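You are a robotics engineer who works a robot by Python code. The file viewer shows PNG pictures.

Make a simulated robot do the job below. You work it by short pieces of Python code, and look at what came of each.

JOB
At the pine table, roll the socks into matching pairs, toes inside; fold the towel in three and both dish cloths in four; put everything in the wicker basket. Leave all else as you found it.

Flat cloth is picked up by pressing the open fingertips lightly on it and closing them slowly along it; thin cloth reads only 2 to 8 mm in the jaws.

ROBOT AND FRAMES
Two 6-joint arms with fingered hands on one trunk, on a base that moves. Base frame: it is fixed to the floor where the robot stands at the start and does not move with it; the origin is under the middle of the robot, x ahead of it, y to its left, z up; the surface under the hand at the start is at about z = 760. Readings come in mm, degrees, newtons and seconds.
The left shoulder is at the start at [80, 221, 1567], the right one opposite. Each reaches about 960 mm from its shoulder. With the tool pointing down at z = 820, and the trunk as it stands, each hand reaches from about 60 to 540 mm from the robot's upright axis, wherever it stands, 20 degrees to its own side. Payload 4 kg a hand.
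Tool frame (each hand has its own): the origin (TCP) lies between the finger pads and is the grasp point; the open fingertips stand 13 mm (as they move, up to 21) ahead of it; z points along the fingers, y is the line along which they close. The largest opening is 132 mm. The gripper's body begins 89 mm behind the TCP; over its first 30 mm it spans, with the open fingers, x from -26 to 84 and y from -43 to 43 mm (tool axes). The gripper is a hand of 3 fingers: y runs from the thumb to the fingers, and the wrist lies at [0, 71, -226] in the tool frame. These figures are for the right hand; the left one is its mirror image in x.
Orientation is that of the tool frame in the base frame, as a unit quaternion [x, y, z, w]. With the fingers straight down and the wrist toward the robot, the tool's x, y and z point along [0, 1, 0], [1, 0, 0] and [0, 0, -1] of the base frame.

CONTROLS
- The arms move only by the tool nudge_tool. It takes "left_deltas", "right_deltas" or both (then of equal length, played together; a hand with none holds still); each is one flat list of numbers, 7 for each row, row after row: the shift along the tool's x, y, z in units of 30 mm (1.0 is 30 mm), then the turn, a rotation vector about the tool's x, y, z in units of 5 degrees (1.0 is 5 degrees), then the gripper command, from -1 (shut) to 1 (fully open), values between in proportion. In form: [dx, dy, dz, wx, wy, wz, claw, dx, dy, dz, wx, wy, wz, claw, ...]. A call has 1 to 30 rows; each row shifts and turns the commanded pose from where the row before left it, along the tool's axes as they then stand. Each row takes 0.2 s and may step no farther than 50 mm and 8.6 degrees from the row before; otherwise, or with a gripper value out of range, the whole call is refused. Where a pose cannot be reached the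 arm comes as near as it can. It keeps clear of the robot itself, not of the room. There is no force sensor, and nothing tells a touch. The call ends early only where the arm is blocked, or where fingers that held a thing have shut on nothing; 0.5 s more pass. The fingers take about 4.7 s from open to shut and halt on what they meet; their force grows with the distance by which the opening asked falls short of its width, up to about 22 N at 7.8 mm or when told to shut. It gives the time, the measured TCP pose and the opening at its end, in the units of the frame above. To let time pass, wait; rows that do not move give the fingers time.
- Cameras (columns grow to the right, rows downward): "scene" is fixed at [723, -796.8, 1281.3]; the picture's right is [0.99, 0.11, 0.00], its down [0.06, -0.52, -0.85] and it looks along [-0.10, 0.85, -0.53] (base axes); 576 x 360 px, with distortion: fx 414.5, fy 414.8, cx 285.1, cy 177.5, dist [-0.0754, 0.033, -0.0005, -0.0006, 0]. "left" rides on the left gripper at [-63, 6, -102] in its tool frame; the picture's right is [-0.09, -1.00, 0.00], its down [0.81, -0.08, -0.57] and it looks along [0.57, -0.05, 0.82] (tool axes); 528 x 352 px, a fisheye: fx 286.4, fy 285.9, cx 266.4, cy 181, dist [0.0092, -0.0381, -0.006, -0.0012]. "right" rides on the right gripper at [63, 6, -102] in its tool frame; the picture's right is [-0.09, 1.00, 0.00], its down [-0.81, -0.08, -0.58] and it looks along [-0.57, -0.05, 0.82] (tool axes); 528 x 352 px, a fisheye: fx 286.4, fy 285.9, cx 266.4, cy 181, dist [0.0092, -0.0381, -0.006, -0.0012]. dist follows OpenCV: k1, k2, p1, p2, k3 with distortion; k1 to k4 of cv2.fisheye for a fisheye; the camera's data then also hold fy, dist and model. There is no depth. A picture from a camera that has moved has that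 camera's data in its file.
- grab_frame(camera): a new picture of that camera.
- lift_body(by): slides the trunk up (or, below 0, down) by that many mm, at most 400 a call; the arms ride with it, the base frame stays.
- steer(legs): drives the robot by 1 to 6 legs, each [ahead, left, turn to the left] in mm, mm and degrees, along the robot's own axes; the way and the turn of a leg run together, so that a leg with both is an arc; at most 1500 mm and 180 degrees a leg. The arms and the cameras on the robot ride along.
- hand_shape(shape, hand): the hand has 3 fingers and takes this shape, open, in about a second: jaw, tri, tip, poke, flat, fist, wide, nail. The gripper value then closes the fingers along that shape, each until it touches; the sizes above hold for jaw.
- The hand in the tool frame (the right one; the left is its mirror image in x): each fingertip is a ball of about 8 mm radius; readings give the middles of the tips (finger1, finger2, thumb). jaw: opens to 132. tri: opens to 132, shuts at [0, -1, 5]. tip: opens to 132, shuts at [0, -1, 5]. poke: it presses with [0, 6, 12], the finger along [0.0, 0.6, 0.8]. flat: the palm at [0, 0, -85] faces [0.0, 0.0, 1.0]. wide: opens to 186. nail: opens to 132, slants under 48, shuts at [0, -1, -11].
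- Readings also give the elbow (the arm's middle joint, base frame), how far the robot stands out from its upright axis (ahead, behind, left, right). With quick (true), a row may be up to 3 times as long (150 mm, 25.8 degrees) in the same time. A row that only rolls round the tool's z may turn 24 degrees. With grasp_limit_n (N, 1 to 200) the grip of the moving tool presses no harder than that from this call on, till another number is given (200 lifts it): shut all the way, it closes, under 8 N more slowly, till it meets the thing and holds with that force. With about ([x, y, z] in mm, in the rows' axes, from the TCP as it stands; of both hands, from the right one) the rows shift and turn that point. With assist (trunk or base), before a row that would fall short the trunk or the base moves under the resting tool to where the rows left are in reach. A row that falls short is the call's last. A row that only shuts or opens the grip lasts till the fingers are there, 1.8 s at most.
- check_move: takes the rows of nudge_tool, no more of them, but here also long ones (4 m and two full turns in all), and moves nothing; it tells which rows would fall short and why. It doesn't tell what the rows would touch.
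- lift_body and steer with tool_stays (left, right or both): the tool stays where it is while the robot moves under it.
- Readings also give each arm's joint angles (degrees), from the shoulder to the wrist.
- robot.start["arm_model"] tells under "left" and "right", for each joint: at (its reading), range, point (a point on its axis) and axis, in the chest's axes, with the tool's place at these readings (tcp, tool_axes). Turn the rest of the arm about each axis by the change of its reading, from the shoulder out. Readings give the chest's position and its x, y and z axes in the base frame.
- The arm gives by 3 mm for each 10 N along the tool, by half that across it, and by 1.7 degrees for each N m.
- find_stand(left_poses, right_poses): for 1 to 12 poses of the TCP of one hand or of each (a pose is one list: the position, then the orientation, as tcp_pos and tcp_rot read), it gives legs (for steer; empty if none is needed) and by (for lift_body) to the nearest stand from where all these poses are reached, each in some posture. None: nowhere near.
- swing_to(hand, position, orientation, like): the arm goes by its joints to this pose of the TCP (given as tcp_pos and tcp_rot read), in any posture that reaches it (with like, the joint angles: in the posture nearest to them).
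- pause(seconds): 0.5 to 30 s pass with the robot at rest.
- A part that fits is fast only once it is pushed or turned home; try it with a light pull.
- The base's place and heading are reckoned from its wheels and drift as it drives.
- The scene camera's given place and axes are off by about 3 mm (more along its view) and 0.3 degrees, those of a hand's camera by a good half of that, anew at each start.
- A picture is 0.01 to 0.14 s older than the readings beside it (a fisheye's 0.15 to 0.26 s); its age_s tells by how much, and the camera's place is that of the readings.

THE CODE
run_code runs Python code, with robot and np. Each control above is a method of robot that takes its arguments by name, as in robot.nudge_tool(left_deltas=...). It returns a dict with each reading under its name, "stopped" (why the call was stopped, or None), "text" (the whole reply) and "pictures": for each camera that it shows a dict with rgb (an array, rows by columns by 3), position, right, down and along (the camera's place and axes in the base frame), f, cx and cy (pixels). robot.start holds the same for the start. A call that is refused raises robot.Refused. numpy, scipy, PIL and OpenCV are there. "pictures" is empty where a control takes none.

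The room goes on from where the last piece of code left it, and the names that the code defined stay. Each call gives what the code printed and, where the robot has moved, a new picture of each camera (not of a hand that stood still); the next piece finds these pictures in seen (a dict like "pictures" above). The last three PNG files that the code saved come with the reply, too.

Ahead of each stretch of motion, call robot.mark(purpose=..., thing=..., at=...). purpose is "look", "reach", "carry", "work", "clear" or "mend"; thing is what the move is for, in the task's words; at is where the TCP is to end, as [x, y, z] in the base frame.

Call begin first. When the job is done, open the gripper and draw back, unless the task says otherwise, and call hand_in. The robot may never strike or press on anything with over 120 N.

Request:
begin()

```text
The code runs in /workdir/runs/start0.
clock: 0.0
left_tcp_pos: [472.4, 313.1, 860.1]
left_tcp_rot: [0.707, 0.707, 0.0, 0.0]
left_opening: 131.8
left_shape: jaw
left_fingertips: [[-11.8, 74.1, 4.8], [11.7, 74.0, 4.6], [0.7, -75.1, 4.2]]
left_joint angles: [11.3, 18.2, 0.0, 55.1, -7.8, -112.4, -11.7]
left_elbow: [230.0, 251.0, 1222.0]
right_tcp_pos: [464.1, -163.0, 860.1]
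right_tcp_rot: [0.707, 0.707, 0.001, 0.001]
right_opening: 131.8
right_shape: jaw
right_fingertips: [[12.8, 74.3, 4.5], [-12.8, 74.1, 4.7], [-1.4, -75.0, 3.4]]
right_joint angles: [-7.2, 15.4, 0.0, 59.1, 5.1, -114.0, 7.6]
right_elbow: [215.0, -204.0, 1215.0]
trunk travel left (down, up): [-819.0, 21.0]
robot x, y, heading: [-0.2, -1.3, 0.1]
stands out: [600.0, 290.0, 360.0, 300.0]
chest position: [3.9, 0.6, 1566.5]
chest axes: [[1.0, 0.0, -0.0025], [0.0, 1.0, -0.0004], [0.0025, 0.0004, 1.0]]
at 0 s; pictures: scene, right, left
```

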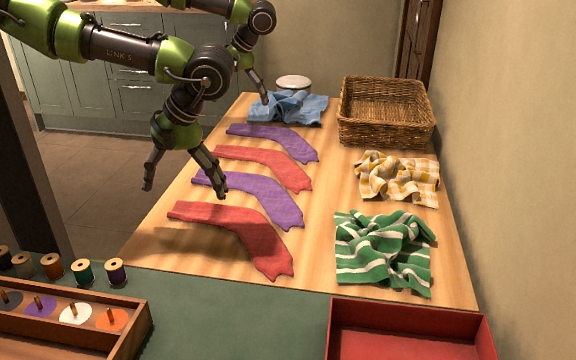

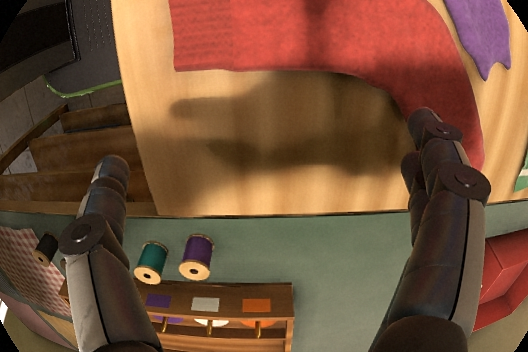

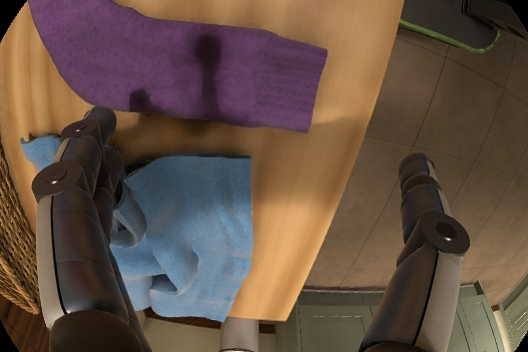

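```python
import numpy as np, cv2, json
from PIL import Image
from scipy.spatial.transform import Rotation as R
S=robot.start
print(S.keys())
for k,v in S['pictures'].items():
    print(k,{a:(b if a!='rgb' else b.shape) for a,b in v.items()})
print(S['arm_model'])
im=S['pictures']['scene']['rgb']
Image.fromarray(im).resize((1728,1080),Image.LANCZOS).save('scene3.png')
```

```text
dict_keys(['stopped', 'text', 'clock', 'left_tcp_pos', 'left_tcp_rot', 'left_opening', 'left_shape', 'left_fingertips', 'left_joint angles', 'left_elbow', 'right_tcp_pos', 'right_tcp_rot', 'right_opening', 'right_shape', 'right_fingertips', 'right_joint angles', 'right_elbow', 'trunk travel left (down, up)', 'robot x, y, heading', 'stands out', 'chest position', 'chest axes', 'pictures', 'arm_model'])
scene {'position': array([ 723. , -796.8, 1281.3]), 'right': array([0.9936, 0.1129, 0.    ]), 'down': array([ 0.0593, -0.5216, -0.8511]), 'along': array([-0.0961,  0.8457, -0.525 ]), 'f': 414.5, 'cx': 285.1, 'cy': 177.5, 'fy': 414.8, 'dist': array([-0.0754,  0.033 , -0.0005, -0.0006,  0.    ]), 'model': 'radial', 'age_s': 0.122, 'rgb': (360, 576, 3)}
right {'position': array([ 469.3, -100. ,  961.8]), 'right': array([ 0.9955, -0.0947,  0.0011]), 'down': array([-0.0782, -0.815 ,  0.574 ]), 'along': array([-0.0534, -0.5716, -0.8188]), 'f': 286.4, 'cx': 266.4, 'cy': 181.0, 'fy': 285.9, 'dist': array([ 0.0092, -0.0381, -0.006 , -0.0012]), 'model': 'fisheye', 'age_s': 0.177, 'rgb': (352, 528, 3)}
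left {'position': array([478.7, 249.9, 962.8]), 'right': array([-9.959e-01, -9.090e-02,  3.000e-04]), 'down': array([-0.0742,  0.8144,  0.5756]), 'along': array([-0.0526,  0.5732, -0.8178]), 'f': 286.4, 'cx': 266.4, 'cy': 181.0, 'fy': 285.9, 'dist': array([ 0.0092, -0.0381, -0.006 , -0.0012]), 'model': 'fisheye', 'age_s': 0.225, 'rgb': (352, 528, 3)}
{'left': {'at': [11.3, 18.16, 0.0, 55.09, -7.8, -112.4, -11.71], 'range': [[-107.0, 107.0], [-66.0, 124.0], [0.0, 0.0], [2.0, 147.0], [-164.0, 164.0], [-115.0, 115.0], [-172.0, 172.0]], 'point': [[75.8, 220.2, 104.0], [76.1, 220.2, 0.4], [110.7, 227.2, -106.4], [226.9, 250.3, -343.7], [319.1, 268.8, -411.3], [537.7, 312.4, -477.7], [492.9, 312.4, -531.6]], 'axis': [[-0.0025, -0.0004, 1.0], [0.1959, -0.9806, 0.0001], [0.0, 0.0, 0.0], [0.1959, -0.9806, 0.0001], [-0.9398, -0.1877, 0.2857], [0.1561, -0.9792, -0.1299], [0.6393, -0.0001, 0.769]], 'slides': [False, False, False, False, False, False, False], 'tcp': [468.0, 312.5, -703.7], 'tool_axes': [[0.0, 1.0, 0.0002], [1.0, 0.0, 0.0046], [0.0046, 0.0002, -1.0]]}, 'right': {'at': [-7.24, 15.37, 0.0, 59.14, 5.09, -113.99, 7.65], 'range': [[-107.0, 107.0], [-66.0, 124.0], [0.0, 0.0], [2.0, 147.0], [-164.0, 164.0], [-115.0, 115.0], [-172.0, 172.0]], 'point': [[75.8, -221.5, 103.9], [76.1, -221.4, 0.2], [105.9, -217.6, -108.2], [211.8, -204.2, -350.9], [306.6, -192.1, -416.5], [529.1, -163.9, -478.0], [484.4, -163.8, -531.9]], 'axis': [[0.0025, 0.0004, -1.0], [0.126, -0.992, -0.0001], [0.0, 0.0, 0.0], [0.126, -0.992, -0.0001], [0.9567, 0.1215, -0.2645], [0.1022, -0.9911, -0.0857], [-0.638, 0.0008, -0.77]], 'slides': [False, False, False, False, False, False, False], 'tcp': [459.8, -163.7, -704.0], 'tool_axes': [[0.0003, 1.0, 0.0008], [1.0, -0.0003, 0.0062], [0.0062, 0.0008, -1.0]]}}
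at 0 s; pictures: scene3.png
```

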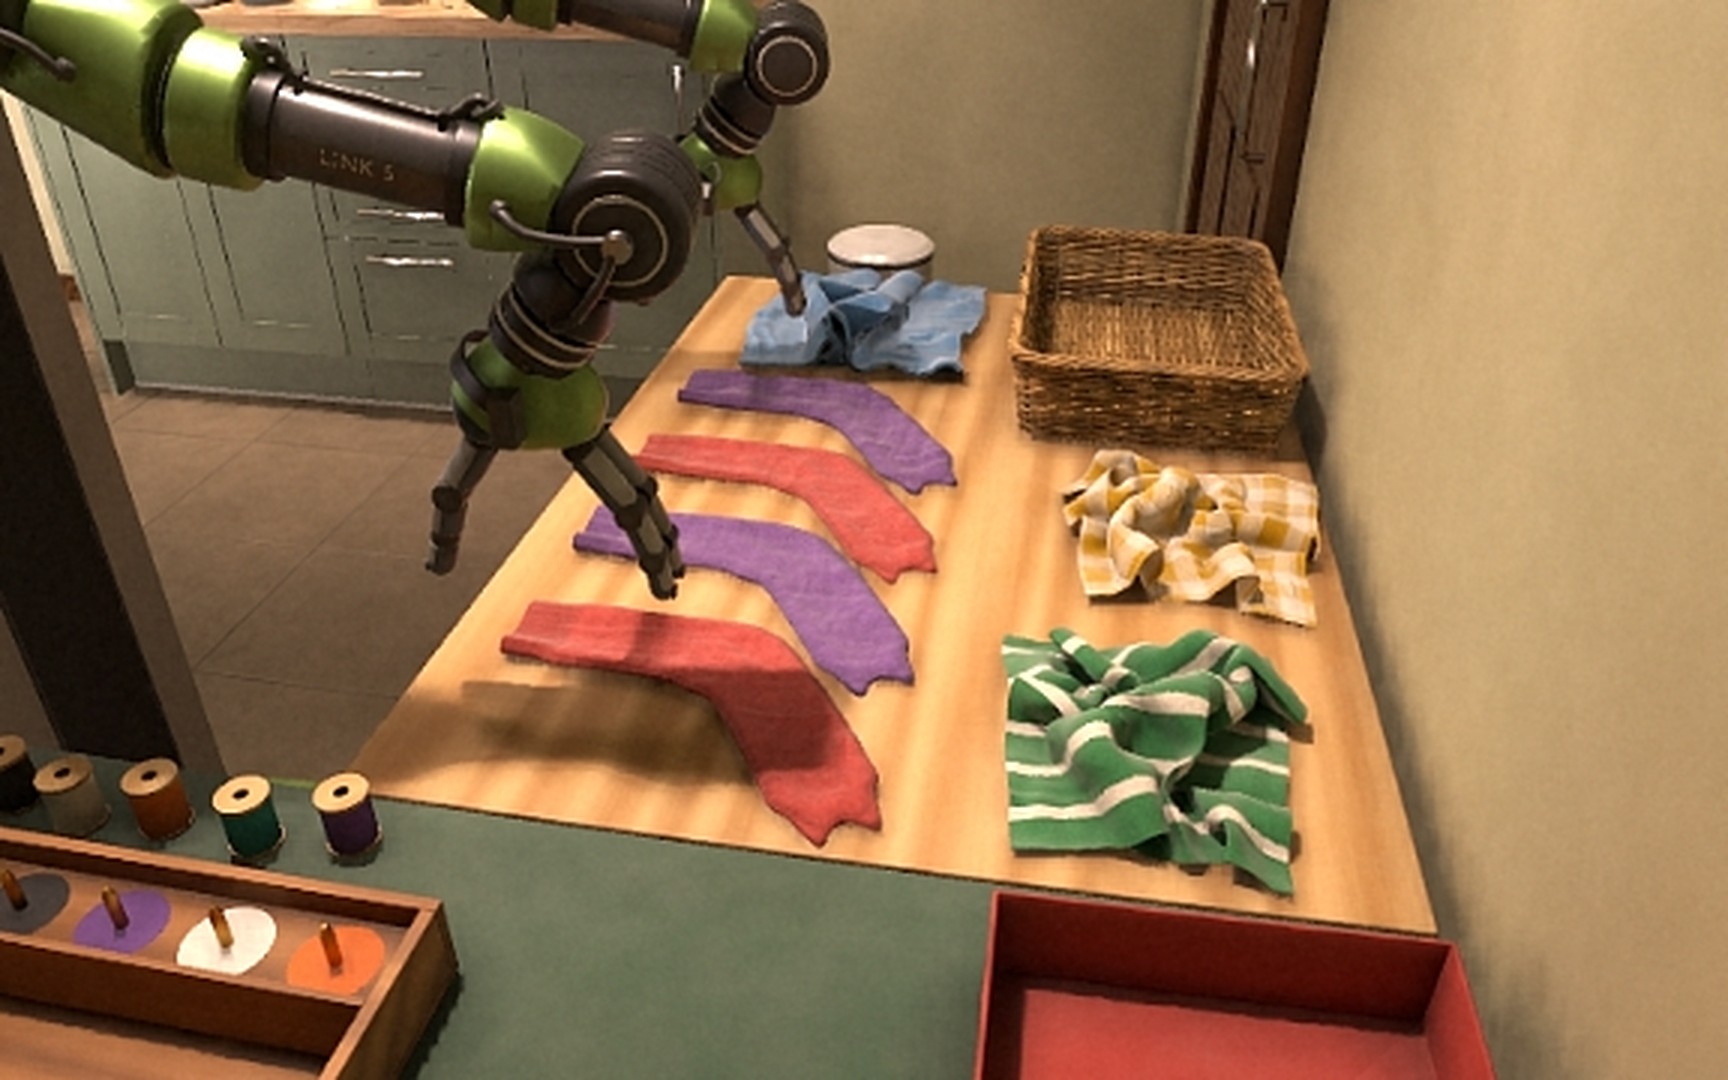

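```python
from PIL import ImageDraw
def proj(p,P):
    P=np.asarray(P,float); d=P-np.asarray(p['position'])
    X=d@np.asarray(p['right']);Y=d@np.asarray(p['down']);Z=d@np.asarray(p['along'])
    k=p['dist']
    if p['model']=='fisheye':
        r=np.hypot(X,Y); th=np.arctan2(r,Z)
        td=th*(1+k[0]*th**2+k[1]*th**4+k[2]*th**6+k[3]*th**8)
        s=td/np.maximum(r,1e-9); u=X*s; v=Y*s; ok=th<1.3
    else:
        x=X/Z;y=Y/Z;r2=x*x+y*y;c=1+k[0]*r2+k[1]*r2**2+k[4]*r2**3
        u=x*c+2*k[2]*x*y+k[3]*(r2+2*x*x); v=y*c+k[2]*(r2+2*y*y)+2*k[3]*x*y; ok=(Z>0)&(r2<1.2)
    uv=np.stack([u*p['f']+p['cx'],v*p['fy']+p['cy']],-1)
    uv=np.where(np.asarray(ok)[...,None],uv,-1000)
    return uv
def ray(p,uv):
    K=np.array([[p['f'],0,p['cx']],[0,p['fy'],p['cy']],[0,0,1]])
    uv=np.array(uv,float).reshape(-1,1,2)
    if p['model']=='fisheye':
        k=p['dist']; xy=(uv[:,0]-[p['cx'],p['cy']])/[p['f'],p['fy']]
        td=np.hypot(*xy.T); th=td.copy()
        for _ in range(30):
            th=th-(th*(1+k[0]*th**2+k[1]*th**4+k[2]*th**6+k[3]*th**8)-td)/(1+3*k[0]*th**2+5*k[1]*th**4+7*k[2]*th**6+9*k[3]*th**8)
        c=np.c_[xy/np.maximum(td,1e-9)[:,None]*np.sin(th)[:,None],np.cos(th)]
    else:
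        xy=cv2.undistortPoints(uv,K,np.array(p['dist']))[:,0]; c=np.c_[xy,np.ones(len(xy))]
    d=c@np.array([p['right'],p['down'],p['along']])
    return d/np.linalg.norm(d,axis=1)[:,None]
def unp(p,uv,z=760):
    d=ray(p,uv); o=np.asarray(p['position']); t=(z-o[2])/d[:,2]
    return np.round(o+d*t[:,None],1)
def tri(ps,uvs):
    A=np.zeros((3,3));b=np.zeros(3)
    for p,uv in zip(ps,uvs):
        d=ray(p,uv)[0];M=np.eye(3)-np.outer(d,d);A+=M;b+=M@np.asarray(p['position'])
    X=np.linalg.solve(A,b)
    return np.round(X,1),[np.round(proj(p,X)-uv,1) for p,uv in zip(ps,uvs)]
def top(p,name=None,xr=(300,1000),yr=(-350,750),z=760,s=1.2,grid=50,pts=None):
    # picture: x to the right, y up
    xs=np.arange(xr[0],xr[1],1/s); ys=np.arange(yr[1],yr[0],-1/s)
    X,Y=np.meshgrid(xs,ys); uv=proj(p,np.stack([X,Y,np.full_like(X,z)],-1)).astype(np.float32)
    o=cv2.remap(p['rgb'],uv[...,0],uv[...,1],cv2.INTER_CUBIC)
    if name is None: return o
    im=Image.fromarray(o); d=ImageDraw.Draw(im,'RGBA')
    if grid:
        for x in range(int(np.ceil(xr[0]/grid)*grid),int(xr[1]),grid):
            d.line([((x-xr[0])*s,0),((x-xr[0])*s,im.size[1])],fill=(255,255,255,70)); d.text(((x-xr[0])*s+2,2),str(x),fill=(0,255,255,255))
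        for y in range(int(np.ceil(yr[0]/grid)*grid),int(yr[1]),grid):
            d.line([(0,(yr[1]-y)*s),(im.size[0],(yr[1]-y)*s)],fill=(255,255,255,70)); d.text((2,(yr[1]-y)*s+2),str(y),fill=(0,255,255,255))
    if pts is not None:
        for q in pts:
            u=(q[0]-xr[0])*s;v=(yr[1]-q[1])*s; d.ellipse([u-3,v-3,u+3,v+3],outline=(255,255,0,255))
    im.save(name); return im
def zoom(p,name,box=None,k=3):
    im=Image.fromarray(p['rgb'])
    if box: im=im.crop(box)
    im.resize((int(im.size[0]*k),int(im.size[1]*k)),Image.LANCZOS).save(name)
P0=S['pictures']
top(P0['scene'],'t_scene.png',xr=(300,1050),yr=(-400,750))
top(P0['right'],'t_r.png',xr=(250,800),yr=(-450,100),s=1.6)
top(P0['left'],'t_l.png',xr=(250,800),yr=(100,700),s=1.6)
```

```text
at 0 s; pictures: t_scene.png, t_r.png, t_l.png
```

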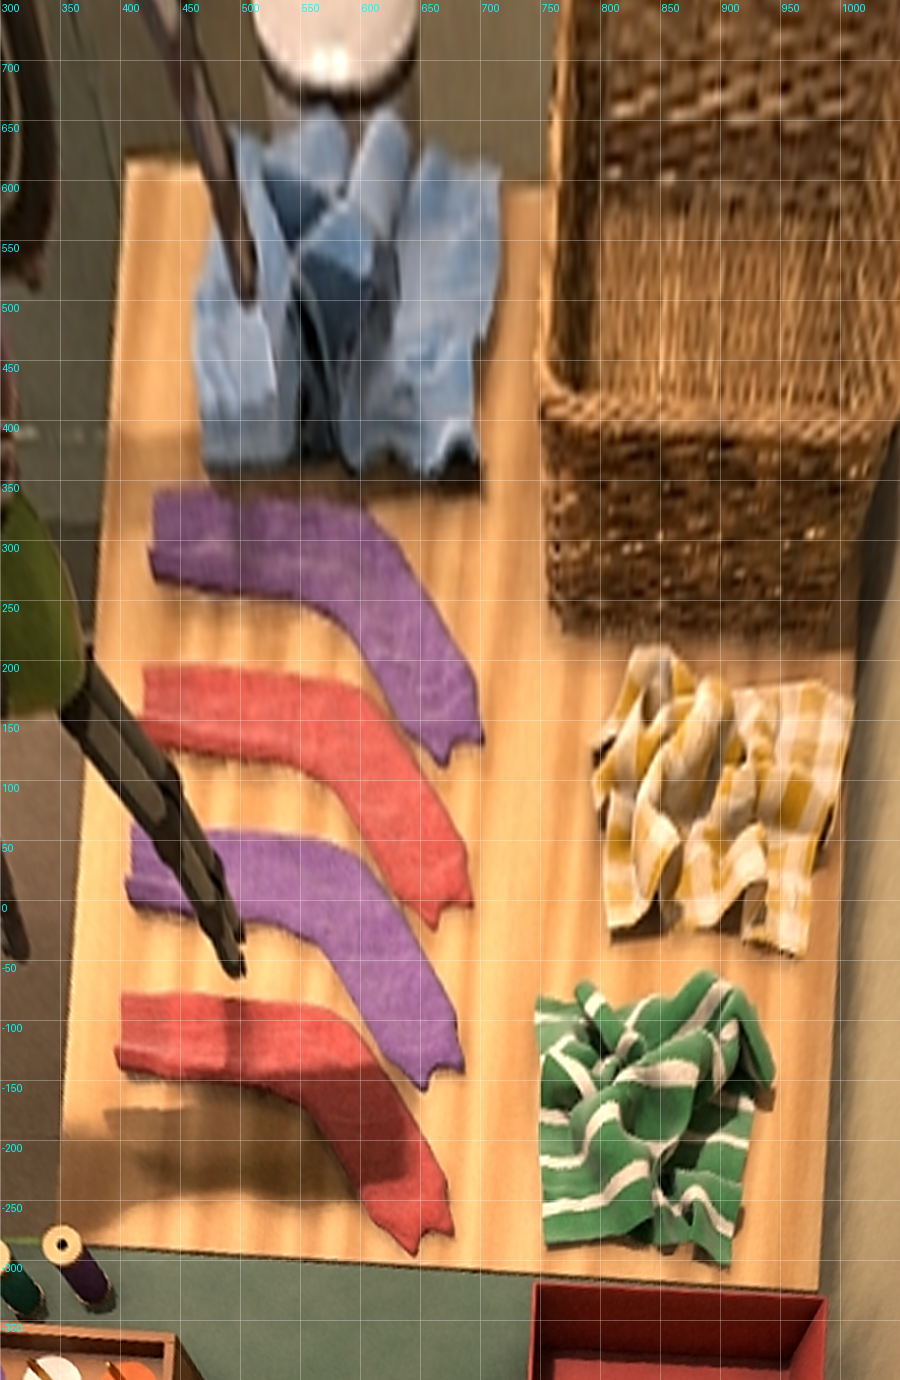

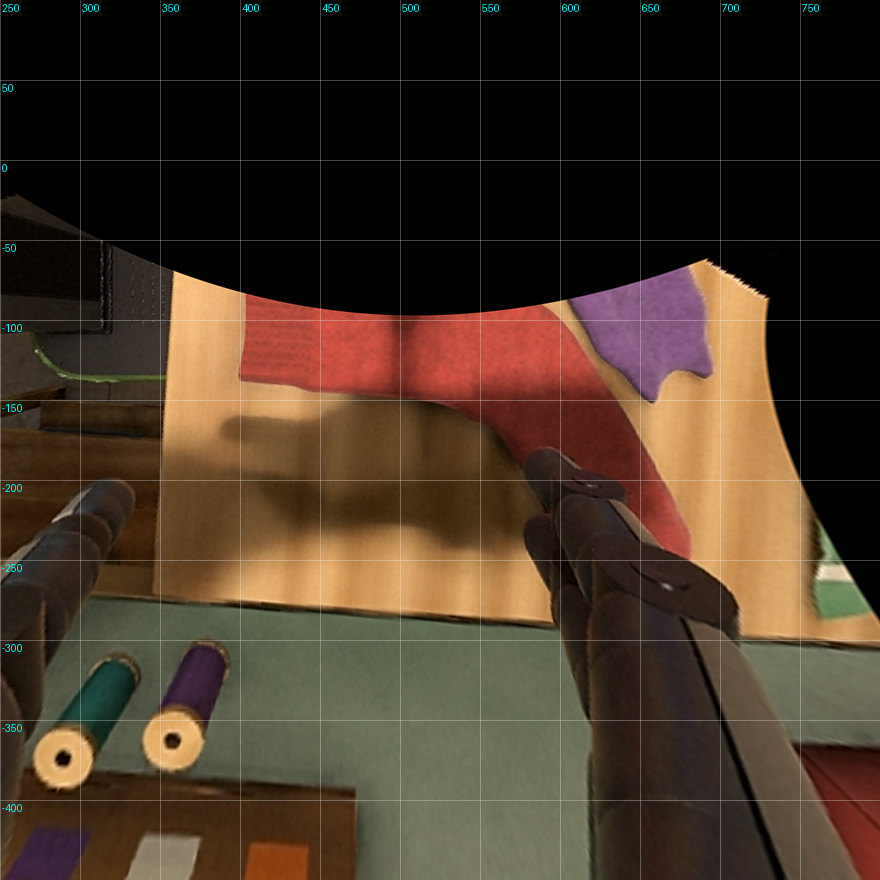

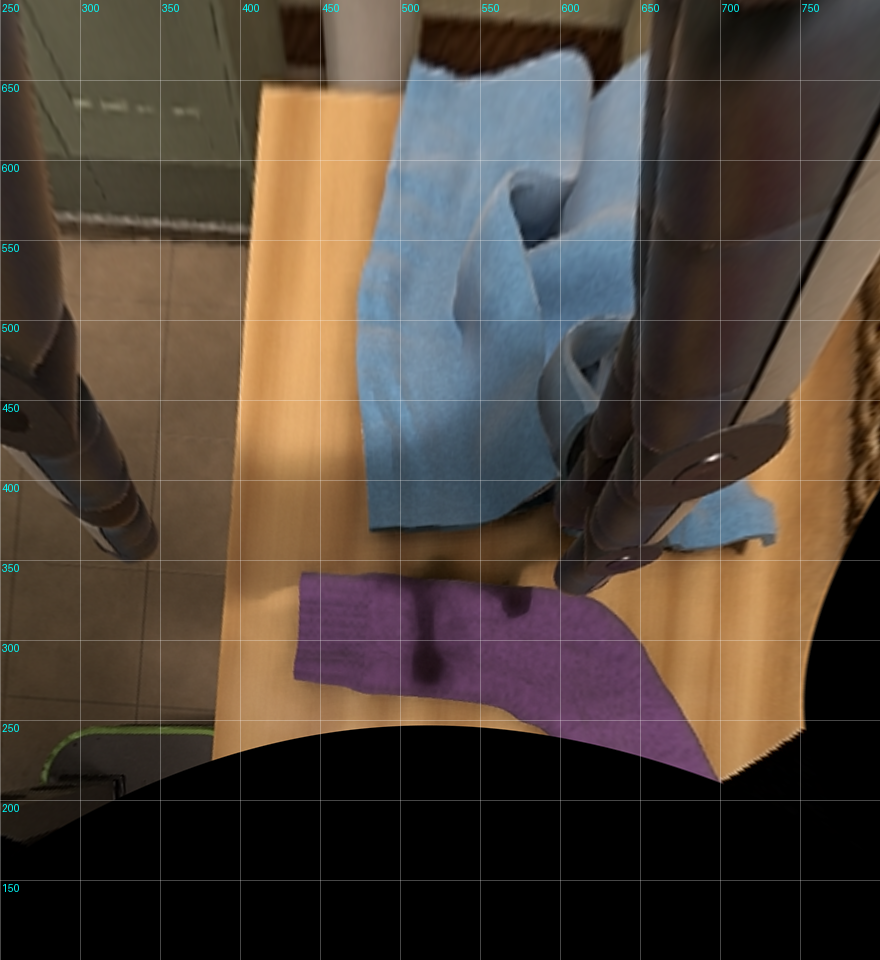

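```python
zoom(P0['left'],'l.png');zoom(P0['right'],'r.png')
zoom(P0['scene'],'s.png',box=(150,70,460,310),k=5)
```

```text
at 0 s; pictures: l.png, r.png, s.png
```

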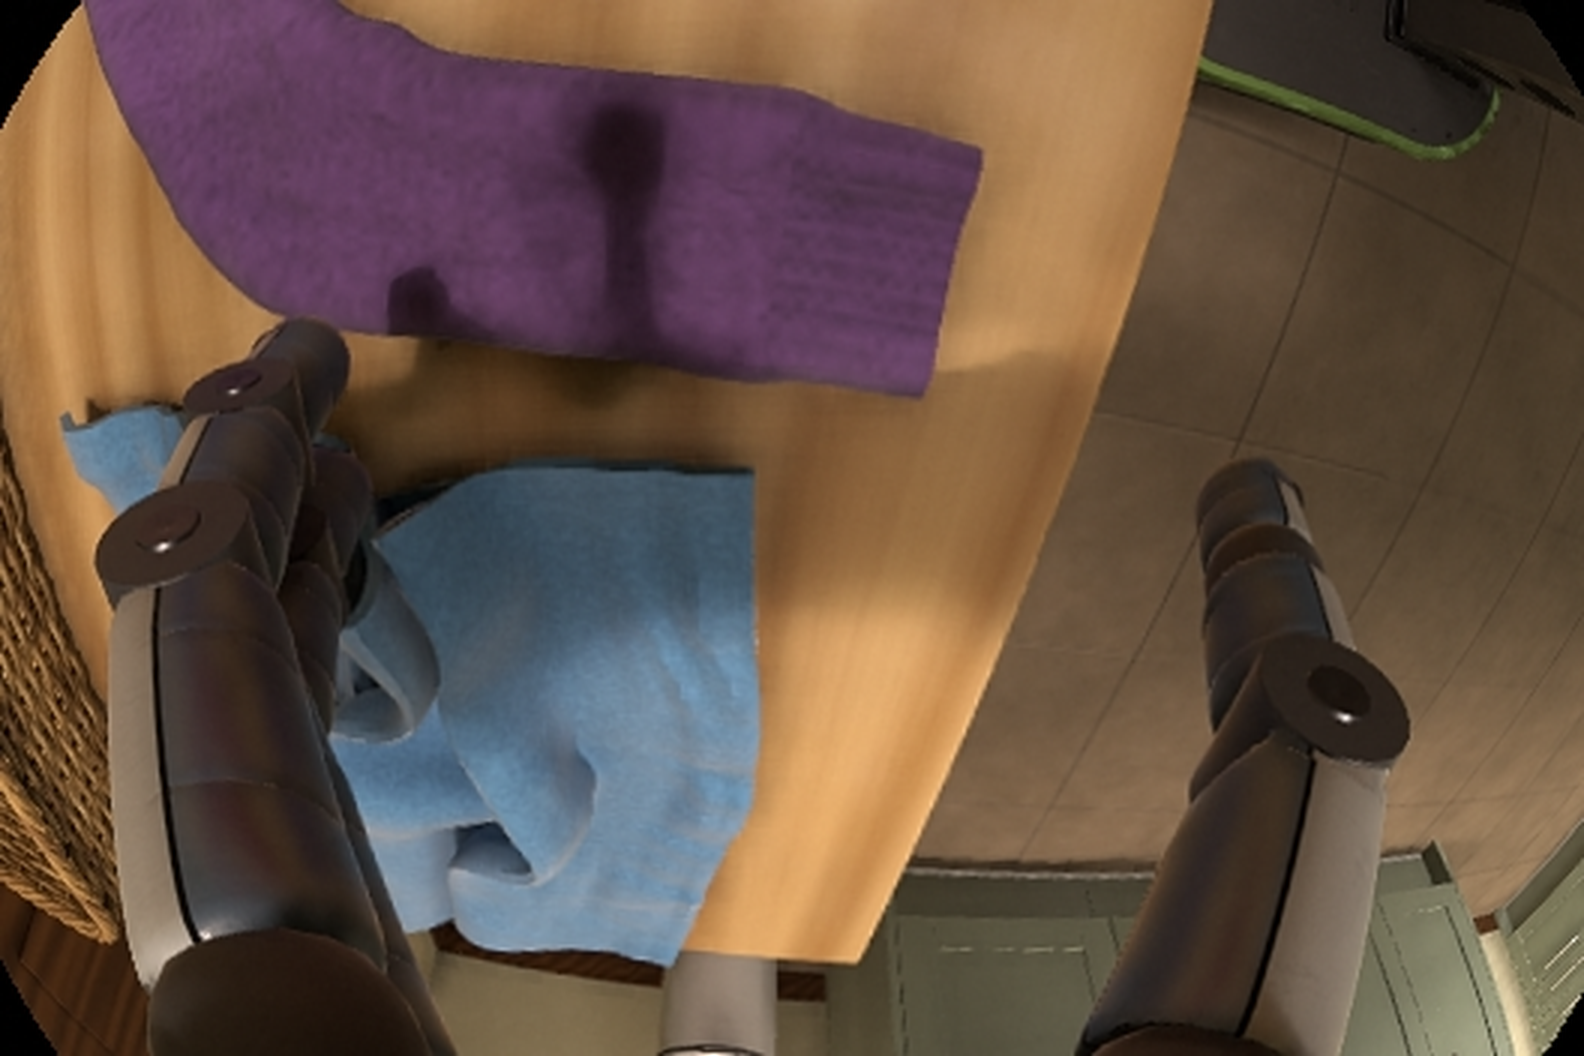

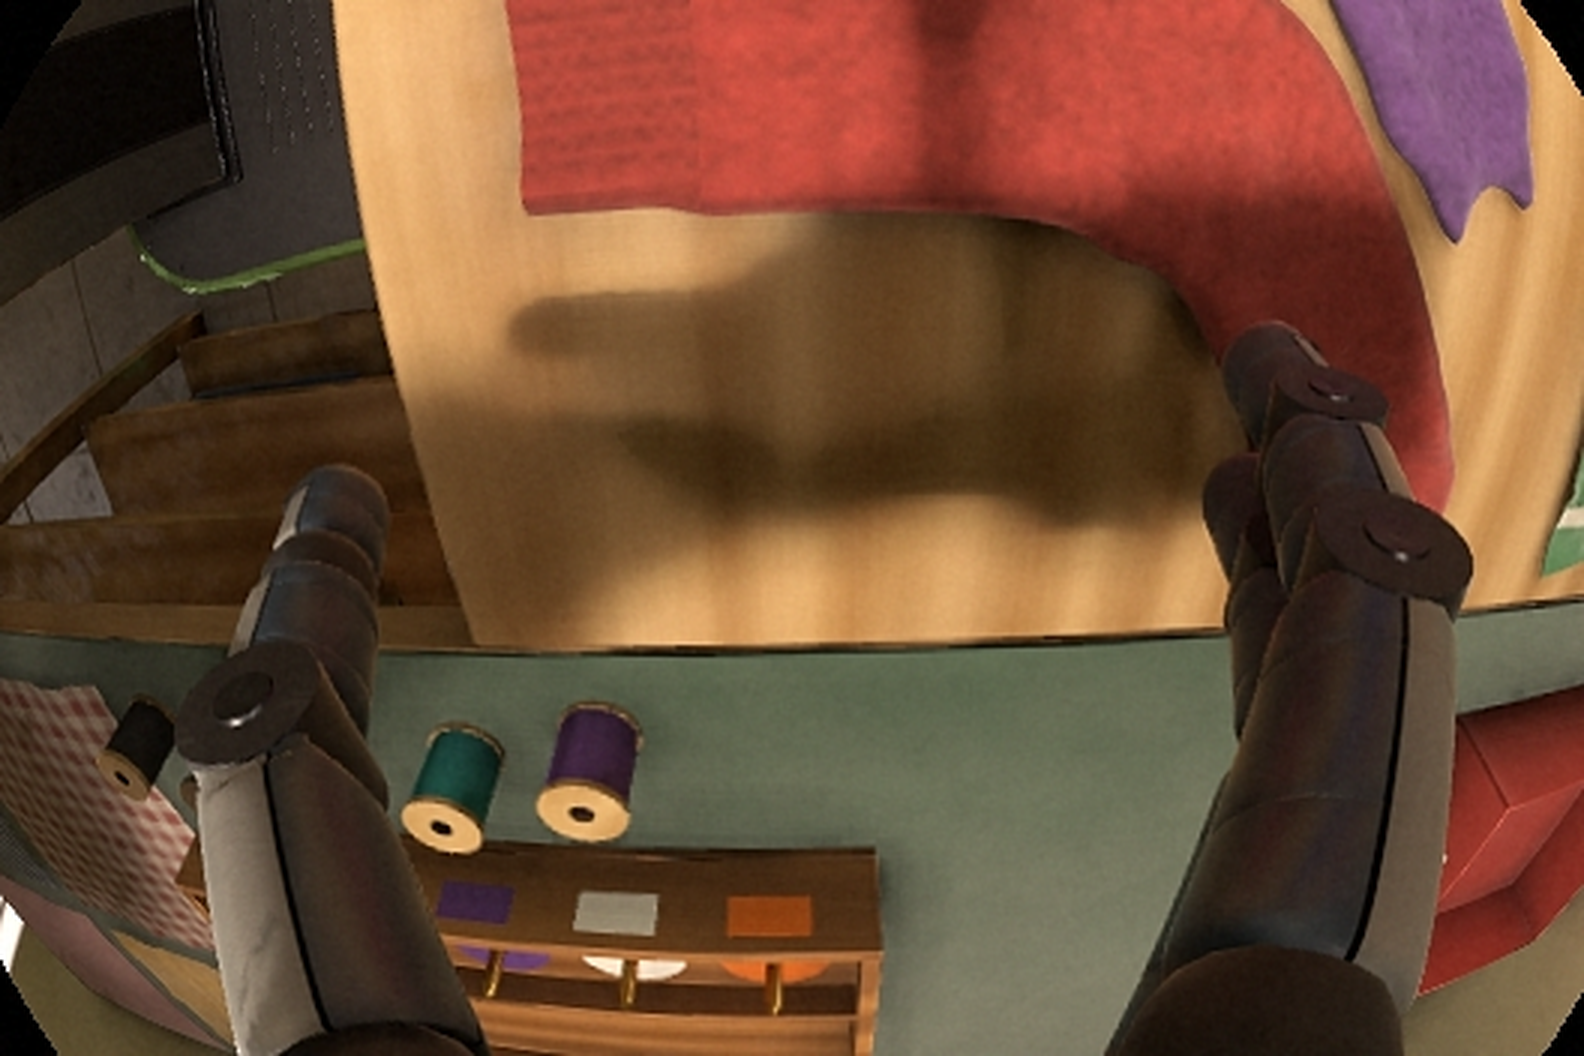

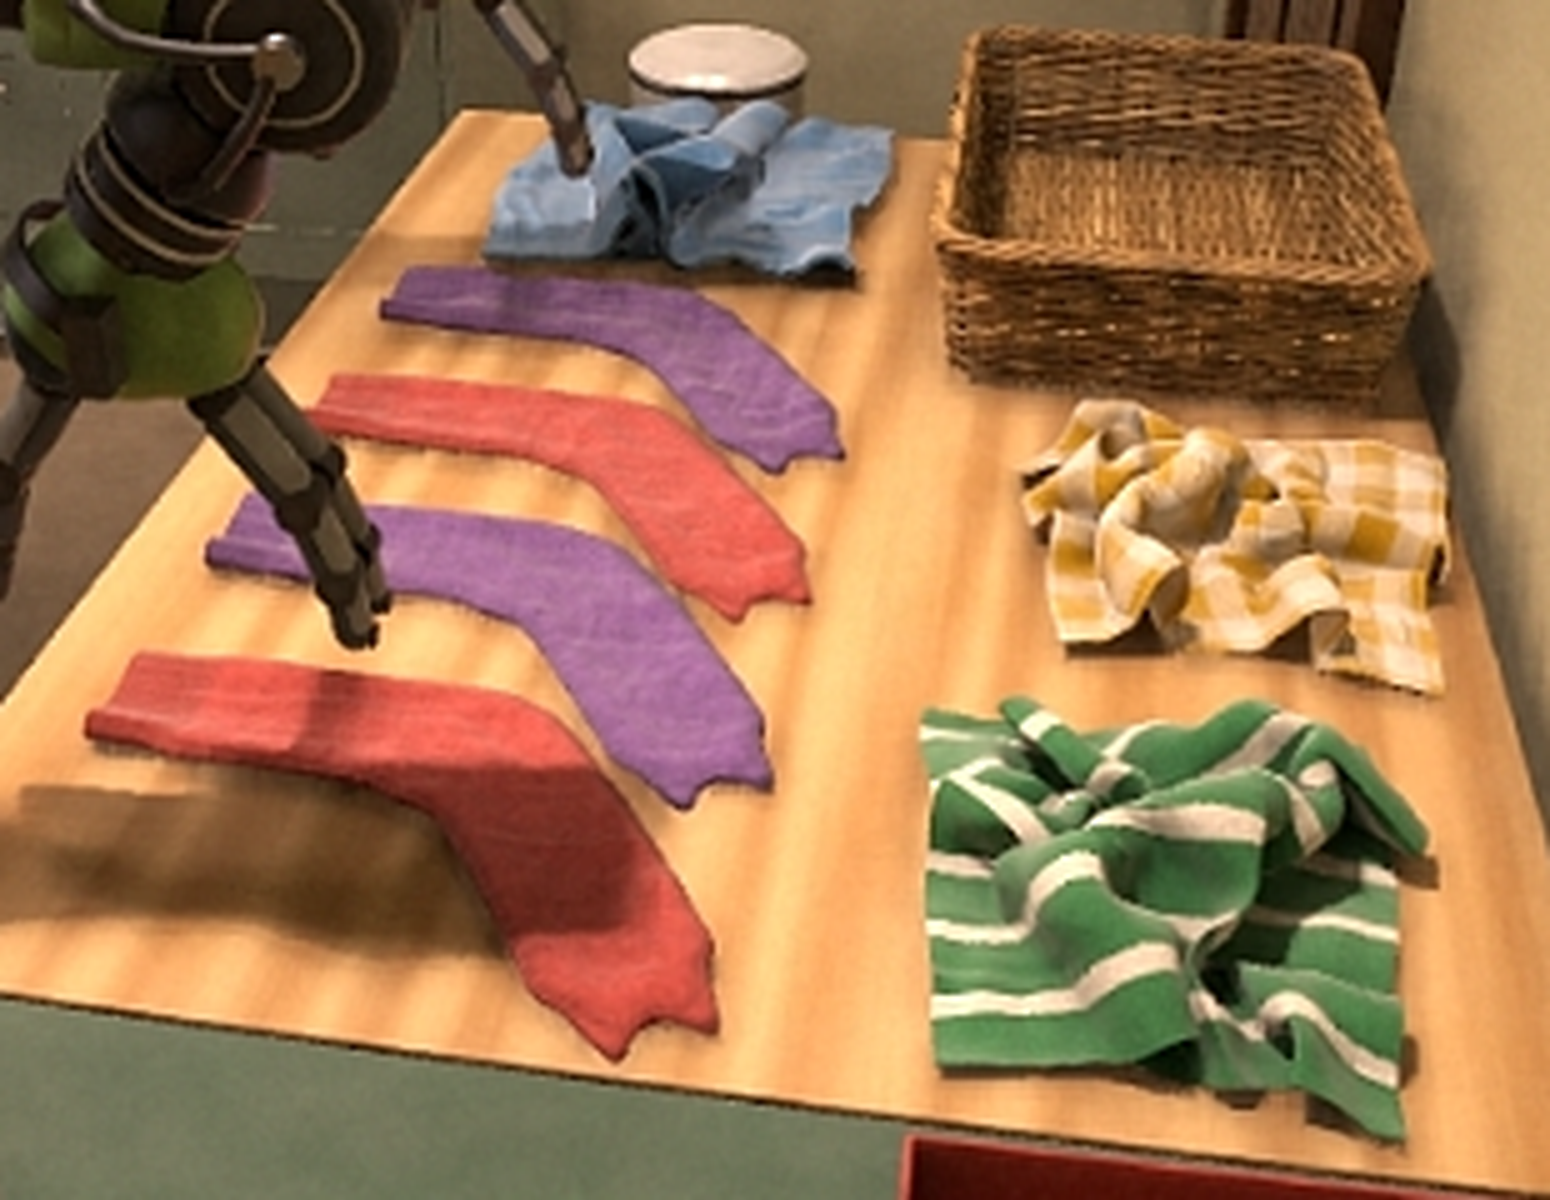

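```python
sc=lambda u,v:np.array([150+(u+.5)/5-.5,70+(v+.5)/5-.5]); h3=lambda u,v:np.array([(u+.5)/3-.5,(v+.5)/3-.5])
Ps,Pl,Pr=P0['scene'],P0['left'],P0['right']
print('table far corner',tri([Ps,Pl],[sc(461,110),h3(860,963)]))
print('purple cuff far',tri([Ps,Pl],[sc(405,268),h3(926,395)]))
print('purple cuff near',tri([Ps,Pl],[sc(381,310),h3(983,150)]))
print('towel corner',tri([Ps,Pl],[sc(482,255),h3(752,475)]))
print('red cuff near',tri([Ps,Pr],[sc(86,730),h3(526,214)]))
print('purple toe 1',tri([Ps,Pr],[sc(686,810),h3(1457,242)]))
print('purple toe 2',tri([Ps,Pr],[sc(772,790),h3(1527,208)]))
print('green corner',tri([Ps,Pr],[sc(938,1066),h3(1541,575)]))
print('spool top',tri([Ps,Pr],[h3(342,791),h3(581,813)]))
print('spool top',tri([Ps,Pr],[h3(241,794),h3(441,828)]))
print('box corner',tri([Ps,Pr],[h3(441,900),h3(882,953)]))
```

```text
table far corner (array([400.3, 670. , 743.5]), [array([ 2.1, -1. ]), array([ 4.8, -2.3])])
purple cuff far (array([431.4, 341.7, 757.9]), [array([1.8, 0.1]), array([ 6.9, -0.3])])
purple cuff near (array([430.2, 275.4, 760.6]), [array([1.1, 0.2]), array([4.7, 0.1])])
towel corner (array([474.9, 368.3, 759. ]), [array([ 2. , -0.5]), array([ 7.5, -2.1])])
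red cuff near (array([ 399.2, -137.2,  760.7]), [array([0.2, 0. ]), array([-0.4,  0.2])])
purple toe 1 (array([ 655.9, -153. ,  758.2]), [array([ 1.3, -1.2]), array([-3.1,  0.9])])
purple toe 2 (array([ 688.9, -137.2,  759.1]), [array([ 1.2, -1.3]), array([-2.8,  0.7])])
green corner (array([ 756.4, -285. ,  761.3]), [array([ 1.2, -1.1]), array([-1.8,  0.3])])
spool top (array([ 375.9, -319.1,  793.1]), [array([0., 0.]), array([-0.,  0.])])
spool top (array([ 319.1, -328.9,  793.2]), [array([-0.1, -0.1]), array([ 0.1, -0.1])])
box corner (array([ 471.2, -399.9,  806.5]), [array([0.6, 0.1]), array([-0.7,  0.3])])
at 0 s; pictures: none, as the robot has not moved
```

```python
for z in (30,100,200,300):
    print(z,'R',unp(Pr,[h3(135,235),h3(195,292),h3(362,245),h3(240,180),h3(135,222),h3(215,0)],z).tolist())
    print(z,'L',unp(Pl,[h3(1497,95),h3(1440,157),h3(1200,68),h3(1388,38),h3(1490,85),h3(1390,0)],z).tolist())
for y in (-100,-50,0,50,100):
    for uv in [h3(0,115),h3(228,775),h3(0,215),h3(180,760),h3(0,625),h3(50,740)]:
        d=ray(Ps,uv)[0];o=Ps['position'];t=(y-o[1])/d[1];print(np.round(o+t*d),end=' ')
    print()
f={c:robot.grab_frame(camera=c) for c in ('left','right','scene')}
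print(f['left'].keys())
im=f['left']['pictures']['left']['rgb'];im2=f['right']['pictures']['right']['rgb']
g=lambda a:(255*(a/255.)**0.5).astype(np.uint8)
Image.fromarray(np.hstack([g(im2[:200,:200]),g(im[:200,328:])])).resize((1600,800),Image.LANCZOS).save('base.png')
```

```text
30 R [[-442.5, -152.9, 30.0], [-355.8, -264.2, 30.0], [-69.9, -266.8, 30.0], [-226.5, -138.5, 30.0], [-435.7, -134.8, 30.0], [-217.6, 115.4, 30.0]]
30 L [[-448.7, 80.8, 30.0], [-350.8, 217.0, 30.0], [37.2, 221.7, 30.0], [-223.2, 90.1, 30.0], [-430.3, 72.5, 30.0], [-219.6, 34.7, 30.0]]
100 R [[-374.0, -149.0, 100.0], [-293.8, -251.9, 100.0], [-29.4, -254.3, 100.0], [-174.2, -135.6, 100.0], [-367.8, -132.2, 100.0], [-166.0, 99.2, 100.0]]
100 L [[-379.1, 93.4, 100.0], [-288.5, 219.5, 100.0], [70.3, 223.8, 100.0], [-170.5, 102.0, 100.0], [-362.1, 85.8, 100.0], [-167.2, 50.9, 100.0]]
200 R [[-276.1, -143.3, 200.0], [-205.3, -234.3, 200.0], [28.5, -236.4, 200.0], [-99.6, -131.5, 200.0], [-270.6, -128.5, 200.0], [-92.3, 76.1, 200.0]]
200 L [[-279.6, 111.6, 200.0], [-199.6, 223.0, 200.0], [117.6, 226.8, 200.0], [-95.2, 119.2, 200.0], [-264.6, 104.8, 200.0], [-92.3, 74.0, 200.0]]
300 R [[-178.3, -137.6, 300.0], [-116.7, -216.6, 300.0], [86.3, -218.5, 300.0], [-24.9, -127.3, 300.0], [-173.5, -124.7, 300.0], [-18.6, 53.0, 300.0]]
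300 L [[-180.2, 129.7, 300.0], [-110.7, 226.5, 300.0], [165.0, 229.9, 300.0], [-20.0, 136.3, 300.0], [-167.2, 123.8, 300.0], [-17.5, 97.0, 300.0]]
[ 116. -100. 1113.] [ 116. -100.  575.] [  92. -100. 1050.] [  76. -100.  587.] [ -41. -100.  715.] [ -42. -100.  596.] 
[  73.  -50. 1100.] [ 72. -50. 524.] [  47.  -50. 1033.] [ 29. -50. 537.] [-96. -50. 675.] [-97. -50. 546.] 
[  29.    0. 1088.] [ 29.   0. 474.] [   2.   -0. 1016.] [-17.   0. 487.] [-151.    0.  634.] [-152.    0.  497.] 
[ -14.   50. 1076.] [-15.  50. 423.] [ -44.   50. 1000.] [-64.  50. 437.] [-205.   50.  594.] [-207.   50.  448.] 
[ -58.  100. 1064.] [-58. 100. 372.] [-89. 100. 983.] [-110.  100.  388.] [-260.  100.  553.] [-262.  100.  399.] 
dict_keys(['stopped', 'text', 'taken', 'pictures'])
at 0 s; pictures: base.png
```

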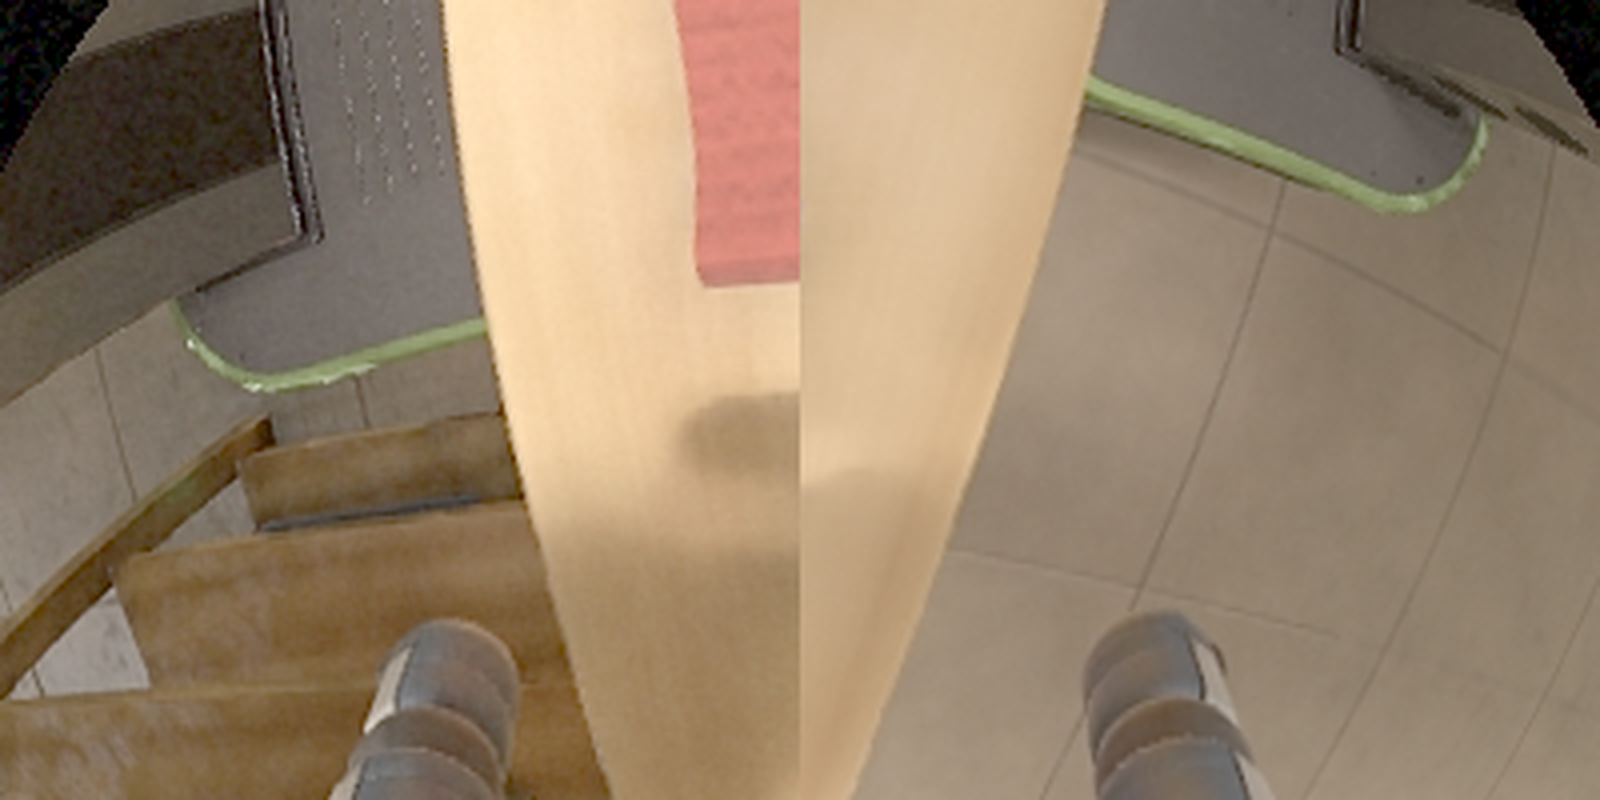

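```python
import time,os
print(os.cpu_count())
from scipy.optimize import least_squares
AM=S['arm_model']; JI=[0,1,3,4,5,6]
def rotm(a,t):
    a=np.asarray(a,float);a=a/np.linalg.norm(a);K=np.array([[0,-a[2],a[1]],[a[2],0,-a[0]],[-a[1],a[0],0]])
    return np.eye(3)+np.sin(t)*K+(1-np.cos(t))*K@K
def fk(h,q,full=False):
    m=AM[h];Rm=np.eye(3);t=np.zeros(3);pts=[]
    for k,i in enumerate(JI):
        p=np.array(m['point'][i]);Ri=rotm(m['axis'][i],np.radians(q[k]-m['at'][i]))
        pts.append(Rm@p+t)
        t=Rm@(p-Ri@p)+t;Rm=Rm@Ri
    P=Rm@np.array(m['tcp'])+t;O=Rm@np.array(m['tool_axes']).T
    return (P,O,pts) if full else (P,O)
def lims(h): return np.array([AM[h]['range'][i] for i in JI])
def orth(M):
    u,s,v=np.linalg.svd(M);return u@v
# analytic-ish IK: wrist centre then wrist
WR={}
for h in AM:
    m=AM[h];O=orth(np.array(m['tool_axes']).T);w=np.array(m['point'][5]);WR[h]=O.T@(w-np.array(m['tcp']))
    print(h,WR[h].round(1),(O.T@np.array(m['axis'][6])).round(3))
def ik(h,P,O,chest,q0):
    # chest=(pos,yaw deg)
    Rc=rotm([0,0,1],np.radians(chest[1]));p=Rc.T@(np.asarray(P)-chest[0]);o=Rc.T@O
    def res(q):
        a,b=fk(h,q);return np.r_[(a-p),200*R.from_matrix(orth(o.T@b)).as_rotvec()]
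    L=lims(h);r=least_squares(res,np.clip(q0,L[:,0]+.01,L[:,1]-.01),bounds=(L[:,0],L[:,1]),xtol=1e-5,ftol=1e-6,max_nfev=60)
    return r.x,np.linalg.norm(r.fun)
for h in AM:
    for q in ([0,0,0,0,0,0],[0,0,90,0,0,0],[0,45,45,0,-45,0]):
        P,O,pts=fk(h,q,True);print(h,q,P.round(),O.T.round(2).tolist(),pts[2].round(),pts[4].round())
```

```text
2
left [-1.000e-01  7.070e+01 -2.257e+02] [ 0.     0.643 -0.766]
right [   0.    70.7 -225.6] [-0.    -0.643  0.766]
left [0, 0, 0, 0, 0, 0] [ 169.  221. -935.] [[-0.0, 1.0, 0.0], [0.76, -0.0, 0.64], [0.64, 0.0, -0.76]] [ 115.  220. -374.] [  78.  221. -717.]
left [0, 0, 90, 0, 0, 0] [ 675.  220. -320.] [[-0.0, 1.0, 0.0], [-0.64, -0.0, 0.76], [0.76, -0.0, 0.64]] [ 115.  220. -374.] [ 457.  220. -411.]
left [0, 45, 45, 0, -45, 0] [ 930.  220. -364.] [[-0.0, 1.0, 0.0], [0.08, -0.0, 1.0], [1.0, 0.0, -0.08]] [ 369.  220. -237.] [ 711.  220. -274.]
right [0, 0, 0, 0, 0, 0] [ 169. -221. -935.] [[0.0, 1.0, 0.0], [0.76, -0.0, 0.64], [0.64, 0.0, -0.76]] [ 115. -221. -375.] [  78. -221. -717.]
right [0, 0, 90, 0, 0, 0] [ 675. -221. -320.] [[0.0, 1.0, 0.0], [-0.64, -0.0, 0.76], [0.76, -0.0, 0.64]] [ 115. -221. -375.] [ 457. -221. -412.]
right [0, 45, 45, 0, -45, 0] [ 930. -221. -364.] [[0.0, 1.0, 0.0], [0.08, -0.0, 1.0], [1.0, 0.0, -0.08]] [ 369. -221. -237.] [ 711. -221. -274.]
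at 0 s; pictures: none, as the robot has not moved
```

```python
Z0={}
for h in AM:
    m=AM[h];Rm=np.eye(3);t=np.zeros(3);ax=[];pt=[]
    for k,i in enumerate(JI):
        p=np.array(m['point'][i]);Ri=rotm(m['axis'][i],np.radians(0-m['at'][i]))
        pt.append(Rm@p+t);ax.append(Rm@np.array(m['axis'][i]))
        t=Rm@(p-Ri@p)+t;Rm=Rm@Ri
    Z0[h]=dict(ax=np.array(ax),pt=np.array(pt),O=orth(Rm@np.array(m['tool_axes']).T))
    print(h,np.round(ax,3).tolist(),np.round(pt,1).tolist())
def Rz(a):c,s=np.cos(a),np.sin(a);return np.array([[c,-s,0],[s,c,0],[0,0,1]])
def Ry(a):c,s=np.cos(a),np.sin(a);return np.array([[c,0,s],[0,1,0],[-s,0,c]])
def Rx(a):c,s=np.cos(a),np.sin(a);return np.array([[1,0,0],[0,c,-s],[0,s,c]])
wrap=lambda a:(a+180)%360-180
def aik(h,P,O,chest):
    """returns list of (q, margin, elbow, wrist)"""
    Z=Z0[h];Rc=Rz(np.radians(chest[1]));p=Rc.T@(np.asarray(P,float)-chest[0]);o=Rc.T@O
    sh=Z['pt'][1];w=p+o@WR[h]-sh
    a1=np.arctan2(w[1],w[0]);r=np.hypot(w[0],w[1]);D=np.hypot(r,w[2])
    u=Z['pt'][2]-sh;f=Z['pt'][4]-Z['pt'][2];L1=np.hypot(u[0],u[2]);L2=np.hypot(f[0],f[2])
    b1=np.arctan2(u[0],-u[2]);b2=np.arctan2(f[0],-f[2])
    c=(D*D-L1*L1-L2*L2)/(2*L1*L2)
    if abs(c)>1: return []
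    e=np.arccos(c);t1=np.arctan2(r,-w[2])-np.arctan2(L2*np.sin(e),L1+L2*np.cos(e))
    q2=t1-b1;q4=e-b2+b1
    R3=Rz(a1)@Ry(-(q2+q4));M=R3.T@o@Z['O'].T
    out=[];sg=np.sign(Z['ax'][:,2]);L=lims(h)
    for s in (1,-1):
        b=s*np.arccos(np.clip(M[2,2],-1,1));a=np.arctan2(s*M[1,2],s*M[0,2]);g=np.arctan2(s*M[2,1],-s*M[2,0])
        q=wrap(np.degrees([a1*sg[0],q2,q4,a*sg[3],-b,g*sg[5]]))
        mg=min((q-L[:,0]).min(),(L[:,1]-q).min(),q[2]-12)
        el=Rc@(sh+Rz(a1)@np.array([L1*np.sin(t1),0,-L1*np.cos(t1)]))+chest[0]
        out.append((q,mg,el,Rc@(sh+w)+chest[0]))
    return out
O0=np.array([[0,1,0],[1,0,0],[0,0,-1.]]).T
def ori(yaw=0,pitch=0,roll=0):
    """yaw about vertical (0: fingers side = +x). pitch>0: tips lean toward the fingers side (tool +y). roll>0: tips lean toward tool +x"""
    return Rz(np.radians(yaw))@O0@Rx(-np.radians(pitch))@Ry(np.radians(roll))
ch=(np.array([3.9,.6,1566.5]),0.1)
for h in AM: print(aik(h,S[h+'_tcp_pos'],R.from_quat(S[h+'_tcp_rot']).as_matrix(),ch)[0][0].round(1),S[h+'_joint angles'])
print(ori(0,30)[:,2],ori(0,0,30)[:,2])
def best(h,P,O,ch):
    s=aik(h,P,O,ch)
    return max(s,key=lambda t:t[1]) if s else (None,-999,None,None)
for cz in (1566,1450,1350,1250):
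  print('chest z',cz)
  for yaw in (0,45,90,135,180,-135,-90,-45):
    row=[]
    for pit in (-45,0,45):
        ok=[x for x in range(150,1000,10) if best('right',[x,-100,770],ori(yaw,pit),(np.array([4,0,cz]),0))[1]>2]
        row.append((ok[0],ok[-1],len(ok)*10) if ok else None)
    print(yaw,row)
```

```text
left [[-0.002, -0.0, 1.0], [-0.0, -1.0, -0.0], [-0.0, -1.0, -0.0], [-0.003, -0.0, 1.0], [0.0, -1.0, -0.0], [-0.003, -0.0, 1.0]] [[75.8, 220.2, 104.0], [76.1, 220.2, 0.4], [114.9, 220.3, -374.5], [77.3, 220.5, -484.0], [78.0, 220.5, -716.6], [78.2, 220.5, -786.7]]
right [[0.002, 0.0, -1.0], [-0.0, -1.0, -0.0], [-0.0, -1.0, -0.0], [0.003, 0.0, -1.0], [-0.0, -1.0, -0.0], [0.003, 0.0, -1.0]] [[75.8, -221.5, 103.9], [76.1, -221.4, 0.2], [114.9, -221.3, -374.6], [77.2, -221.2, -484.2], [77.9, -221.2, -716.8], [78.0, -221.1, -786.8]]
[  11.1   18.8   53.6   -7.8 -111.8  -11.5] [11.3, 18.2, 0.0, 55.1, -7.8, -112.4, -11.7]
[  -7.1   15.7   58.2    5.  -113.6    7.6] [-7.2, 15.4, 0.0, 59.1, 5.1, -114.0, 7.6]
[ 0.5        0.        -0.8660254] [ 0.         0.5       -0.8660254]
chest z 1566
0 [None, (150, 430, 290), (160, 590, 440)]
45 [None, (150, 430, 290), (150, 570, 430)]
90 [None, (150, 470, 330), (150, 490, 350)]
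135 [None, (150, 530, 390), (150, 410, 270)]
180 [(260, 470, 220), (150, 570, 430), (150, 370, 230)]
-135 [(230, 440, 220), (150, 560, 410), (300, 370, 80)]
-90 [(150, 280, 140), (150, 510, 370), (150, 420, 280)]
-45 [None, (150, 460, 320), (150, 520, 380)]
chest z 1450
0 [None, (150, 550, 90), (160, 720, 570)]
45 [None, (490, 560, 80), (150, 700, 560)]
90 [None, (230, 600, 380), (150, 620, 480)]
135 [(310, 570, 270), (150, 660, 520), (150, 540, 400)]
180 [(260, 710, 460), (150, 690, 550), (150, 500, 360)]
-135 [(240, 660, 430), (150, 680, 510), (290, 510, 230)]
-90 [(230, 510, 290), (150, 630, 490), (150, 570, 430)]
-45 [None, (150, 580, 440), (150, 660, 520)]
chest z 1350
0 [None, (620, 620, 10), (160, 790, 640)]
45 [None, (620, 630, 20), (150, 770, 630)]
90 [None, (470, 670, 210), (150, 690, 550)]
135 [(330, 700, 380), (170, 730, 570), (150, 610, 470)]
180 [(260, 820, 570), (150, 760, 620), (150, 570, 430)]
-135 [(240, 770, 540), (150, 750, 570), (290, 580, 300)]
-90 [(270, 610, 350), (150, 700, 560), (150, 650, 510)]
-45 [None, (150, 650, 190), (150, 740, 600)]
chest z 1250
0 [None, None, (160, 840, 690)]
45 [None, None, (260, 820, 570)]
90 [None, (620, 720, 110), (190, 740, 430)]
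135 [(340, 780, 450), (260, 780, 530), (150, 660, 260)]
180 [(260, 890, 640), (220, 810, 600), (450, 620, 180)]
-135 [(240, 840, 610), (250, 800, 560), (460, 640, 190)]
-90 [(300, 690, 400), (210, 750, 550), (480, 700, 230)]
-45 [None, (150, 700, 40), (170, 790, 460)]
at 0 s; pictures: none, as the robot has not moved
```

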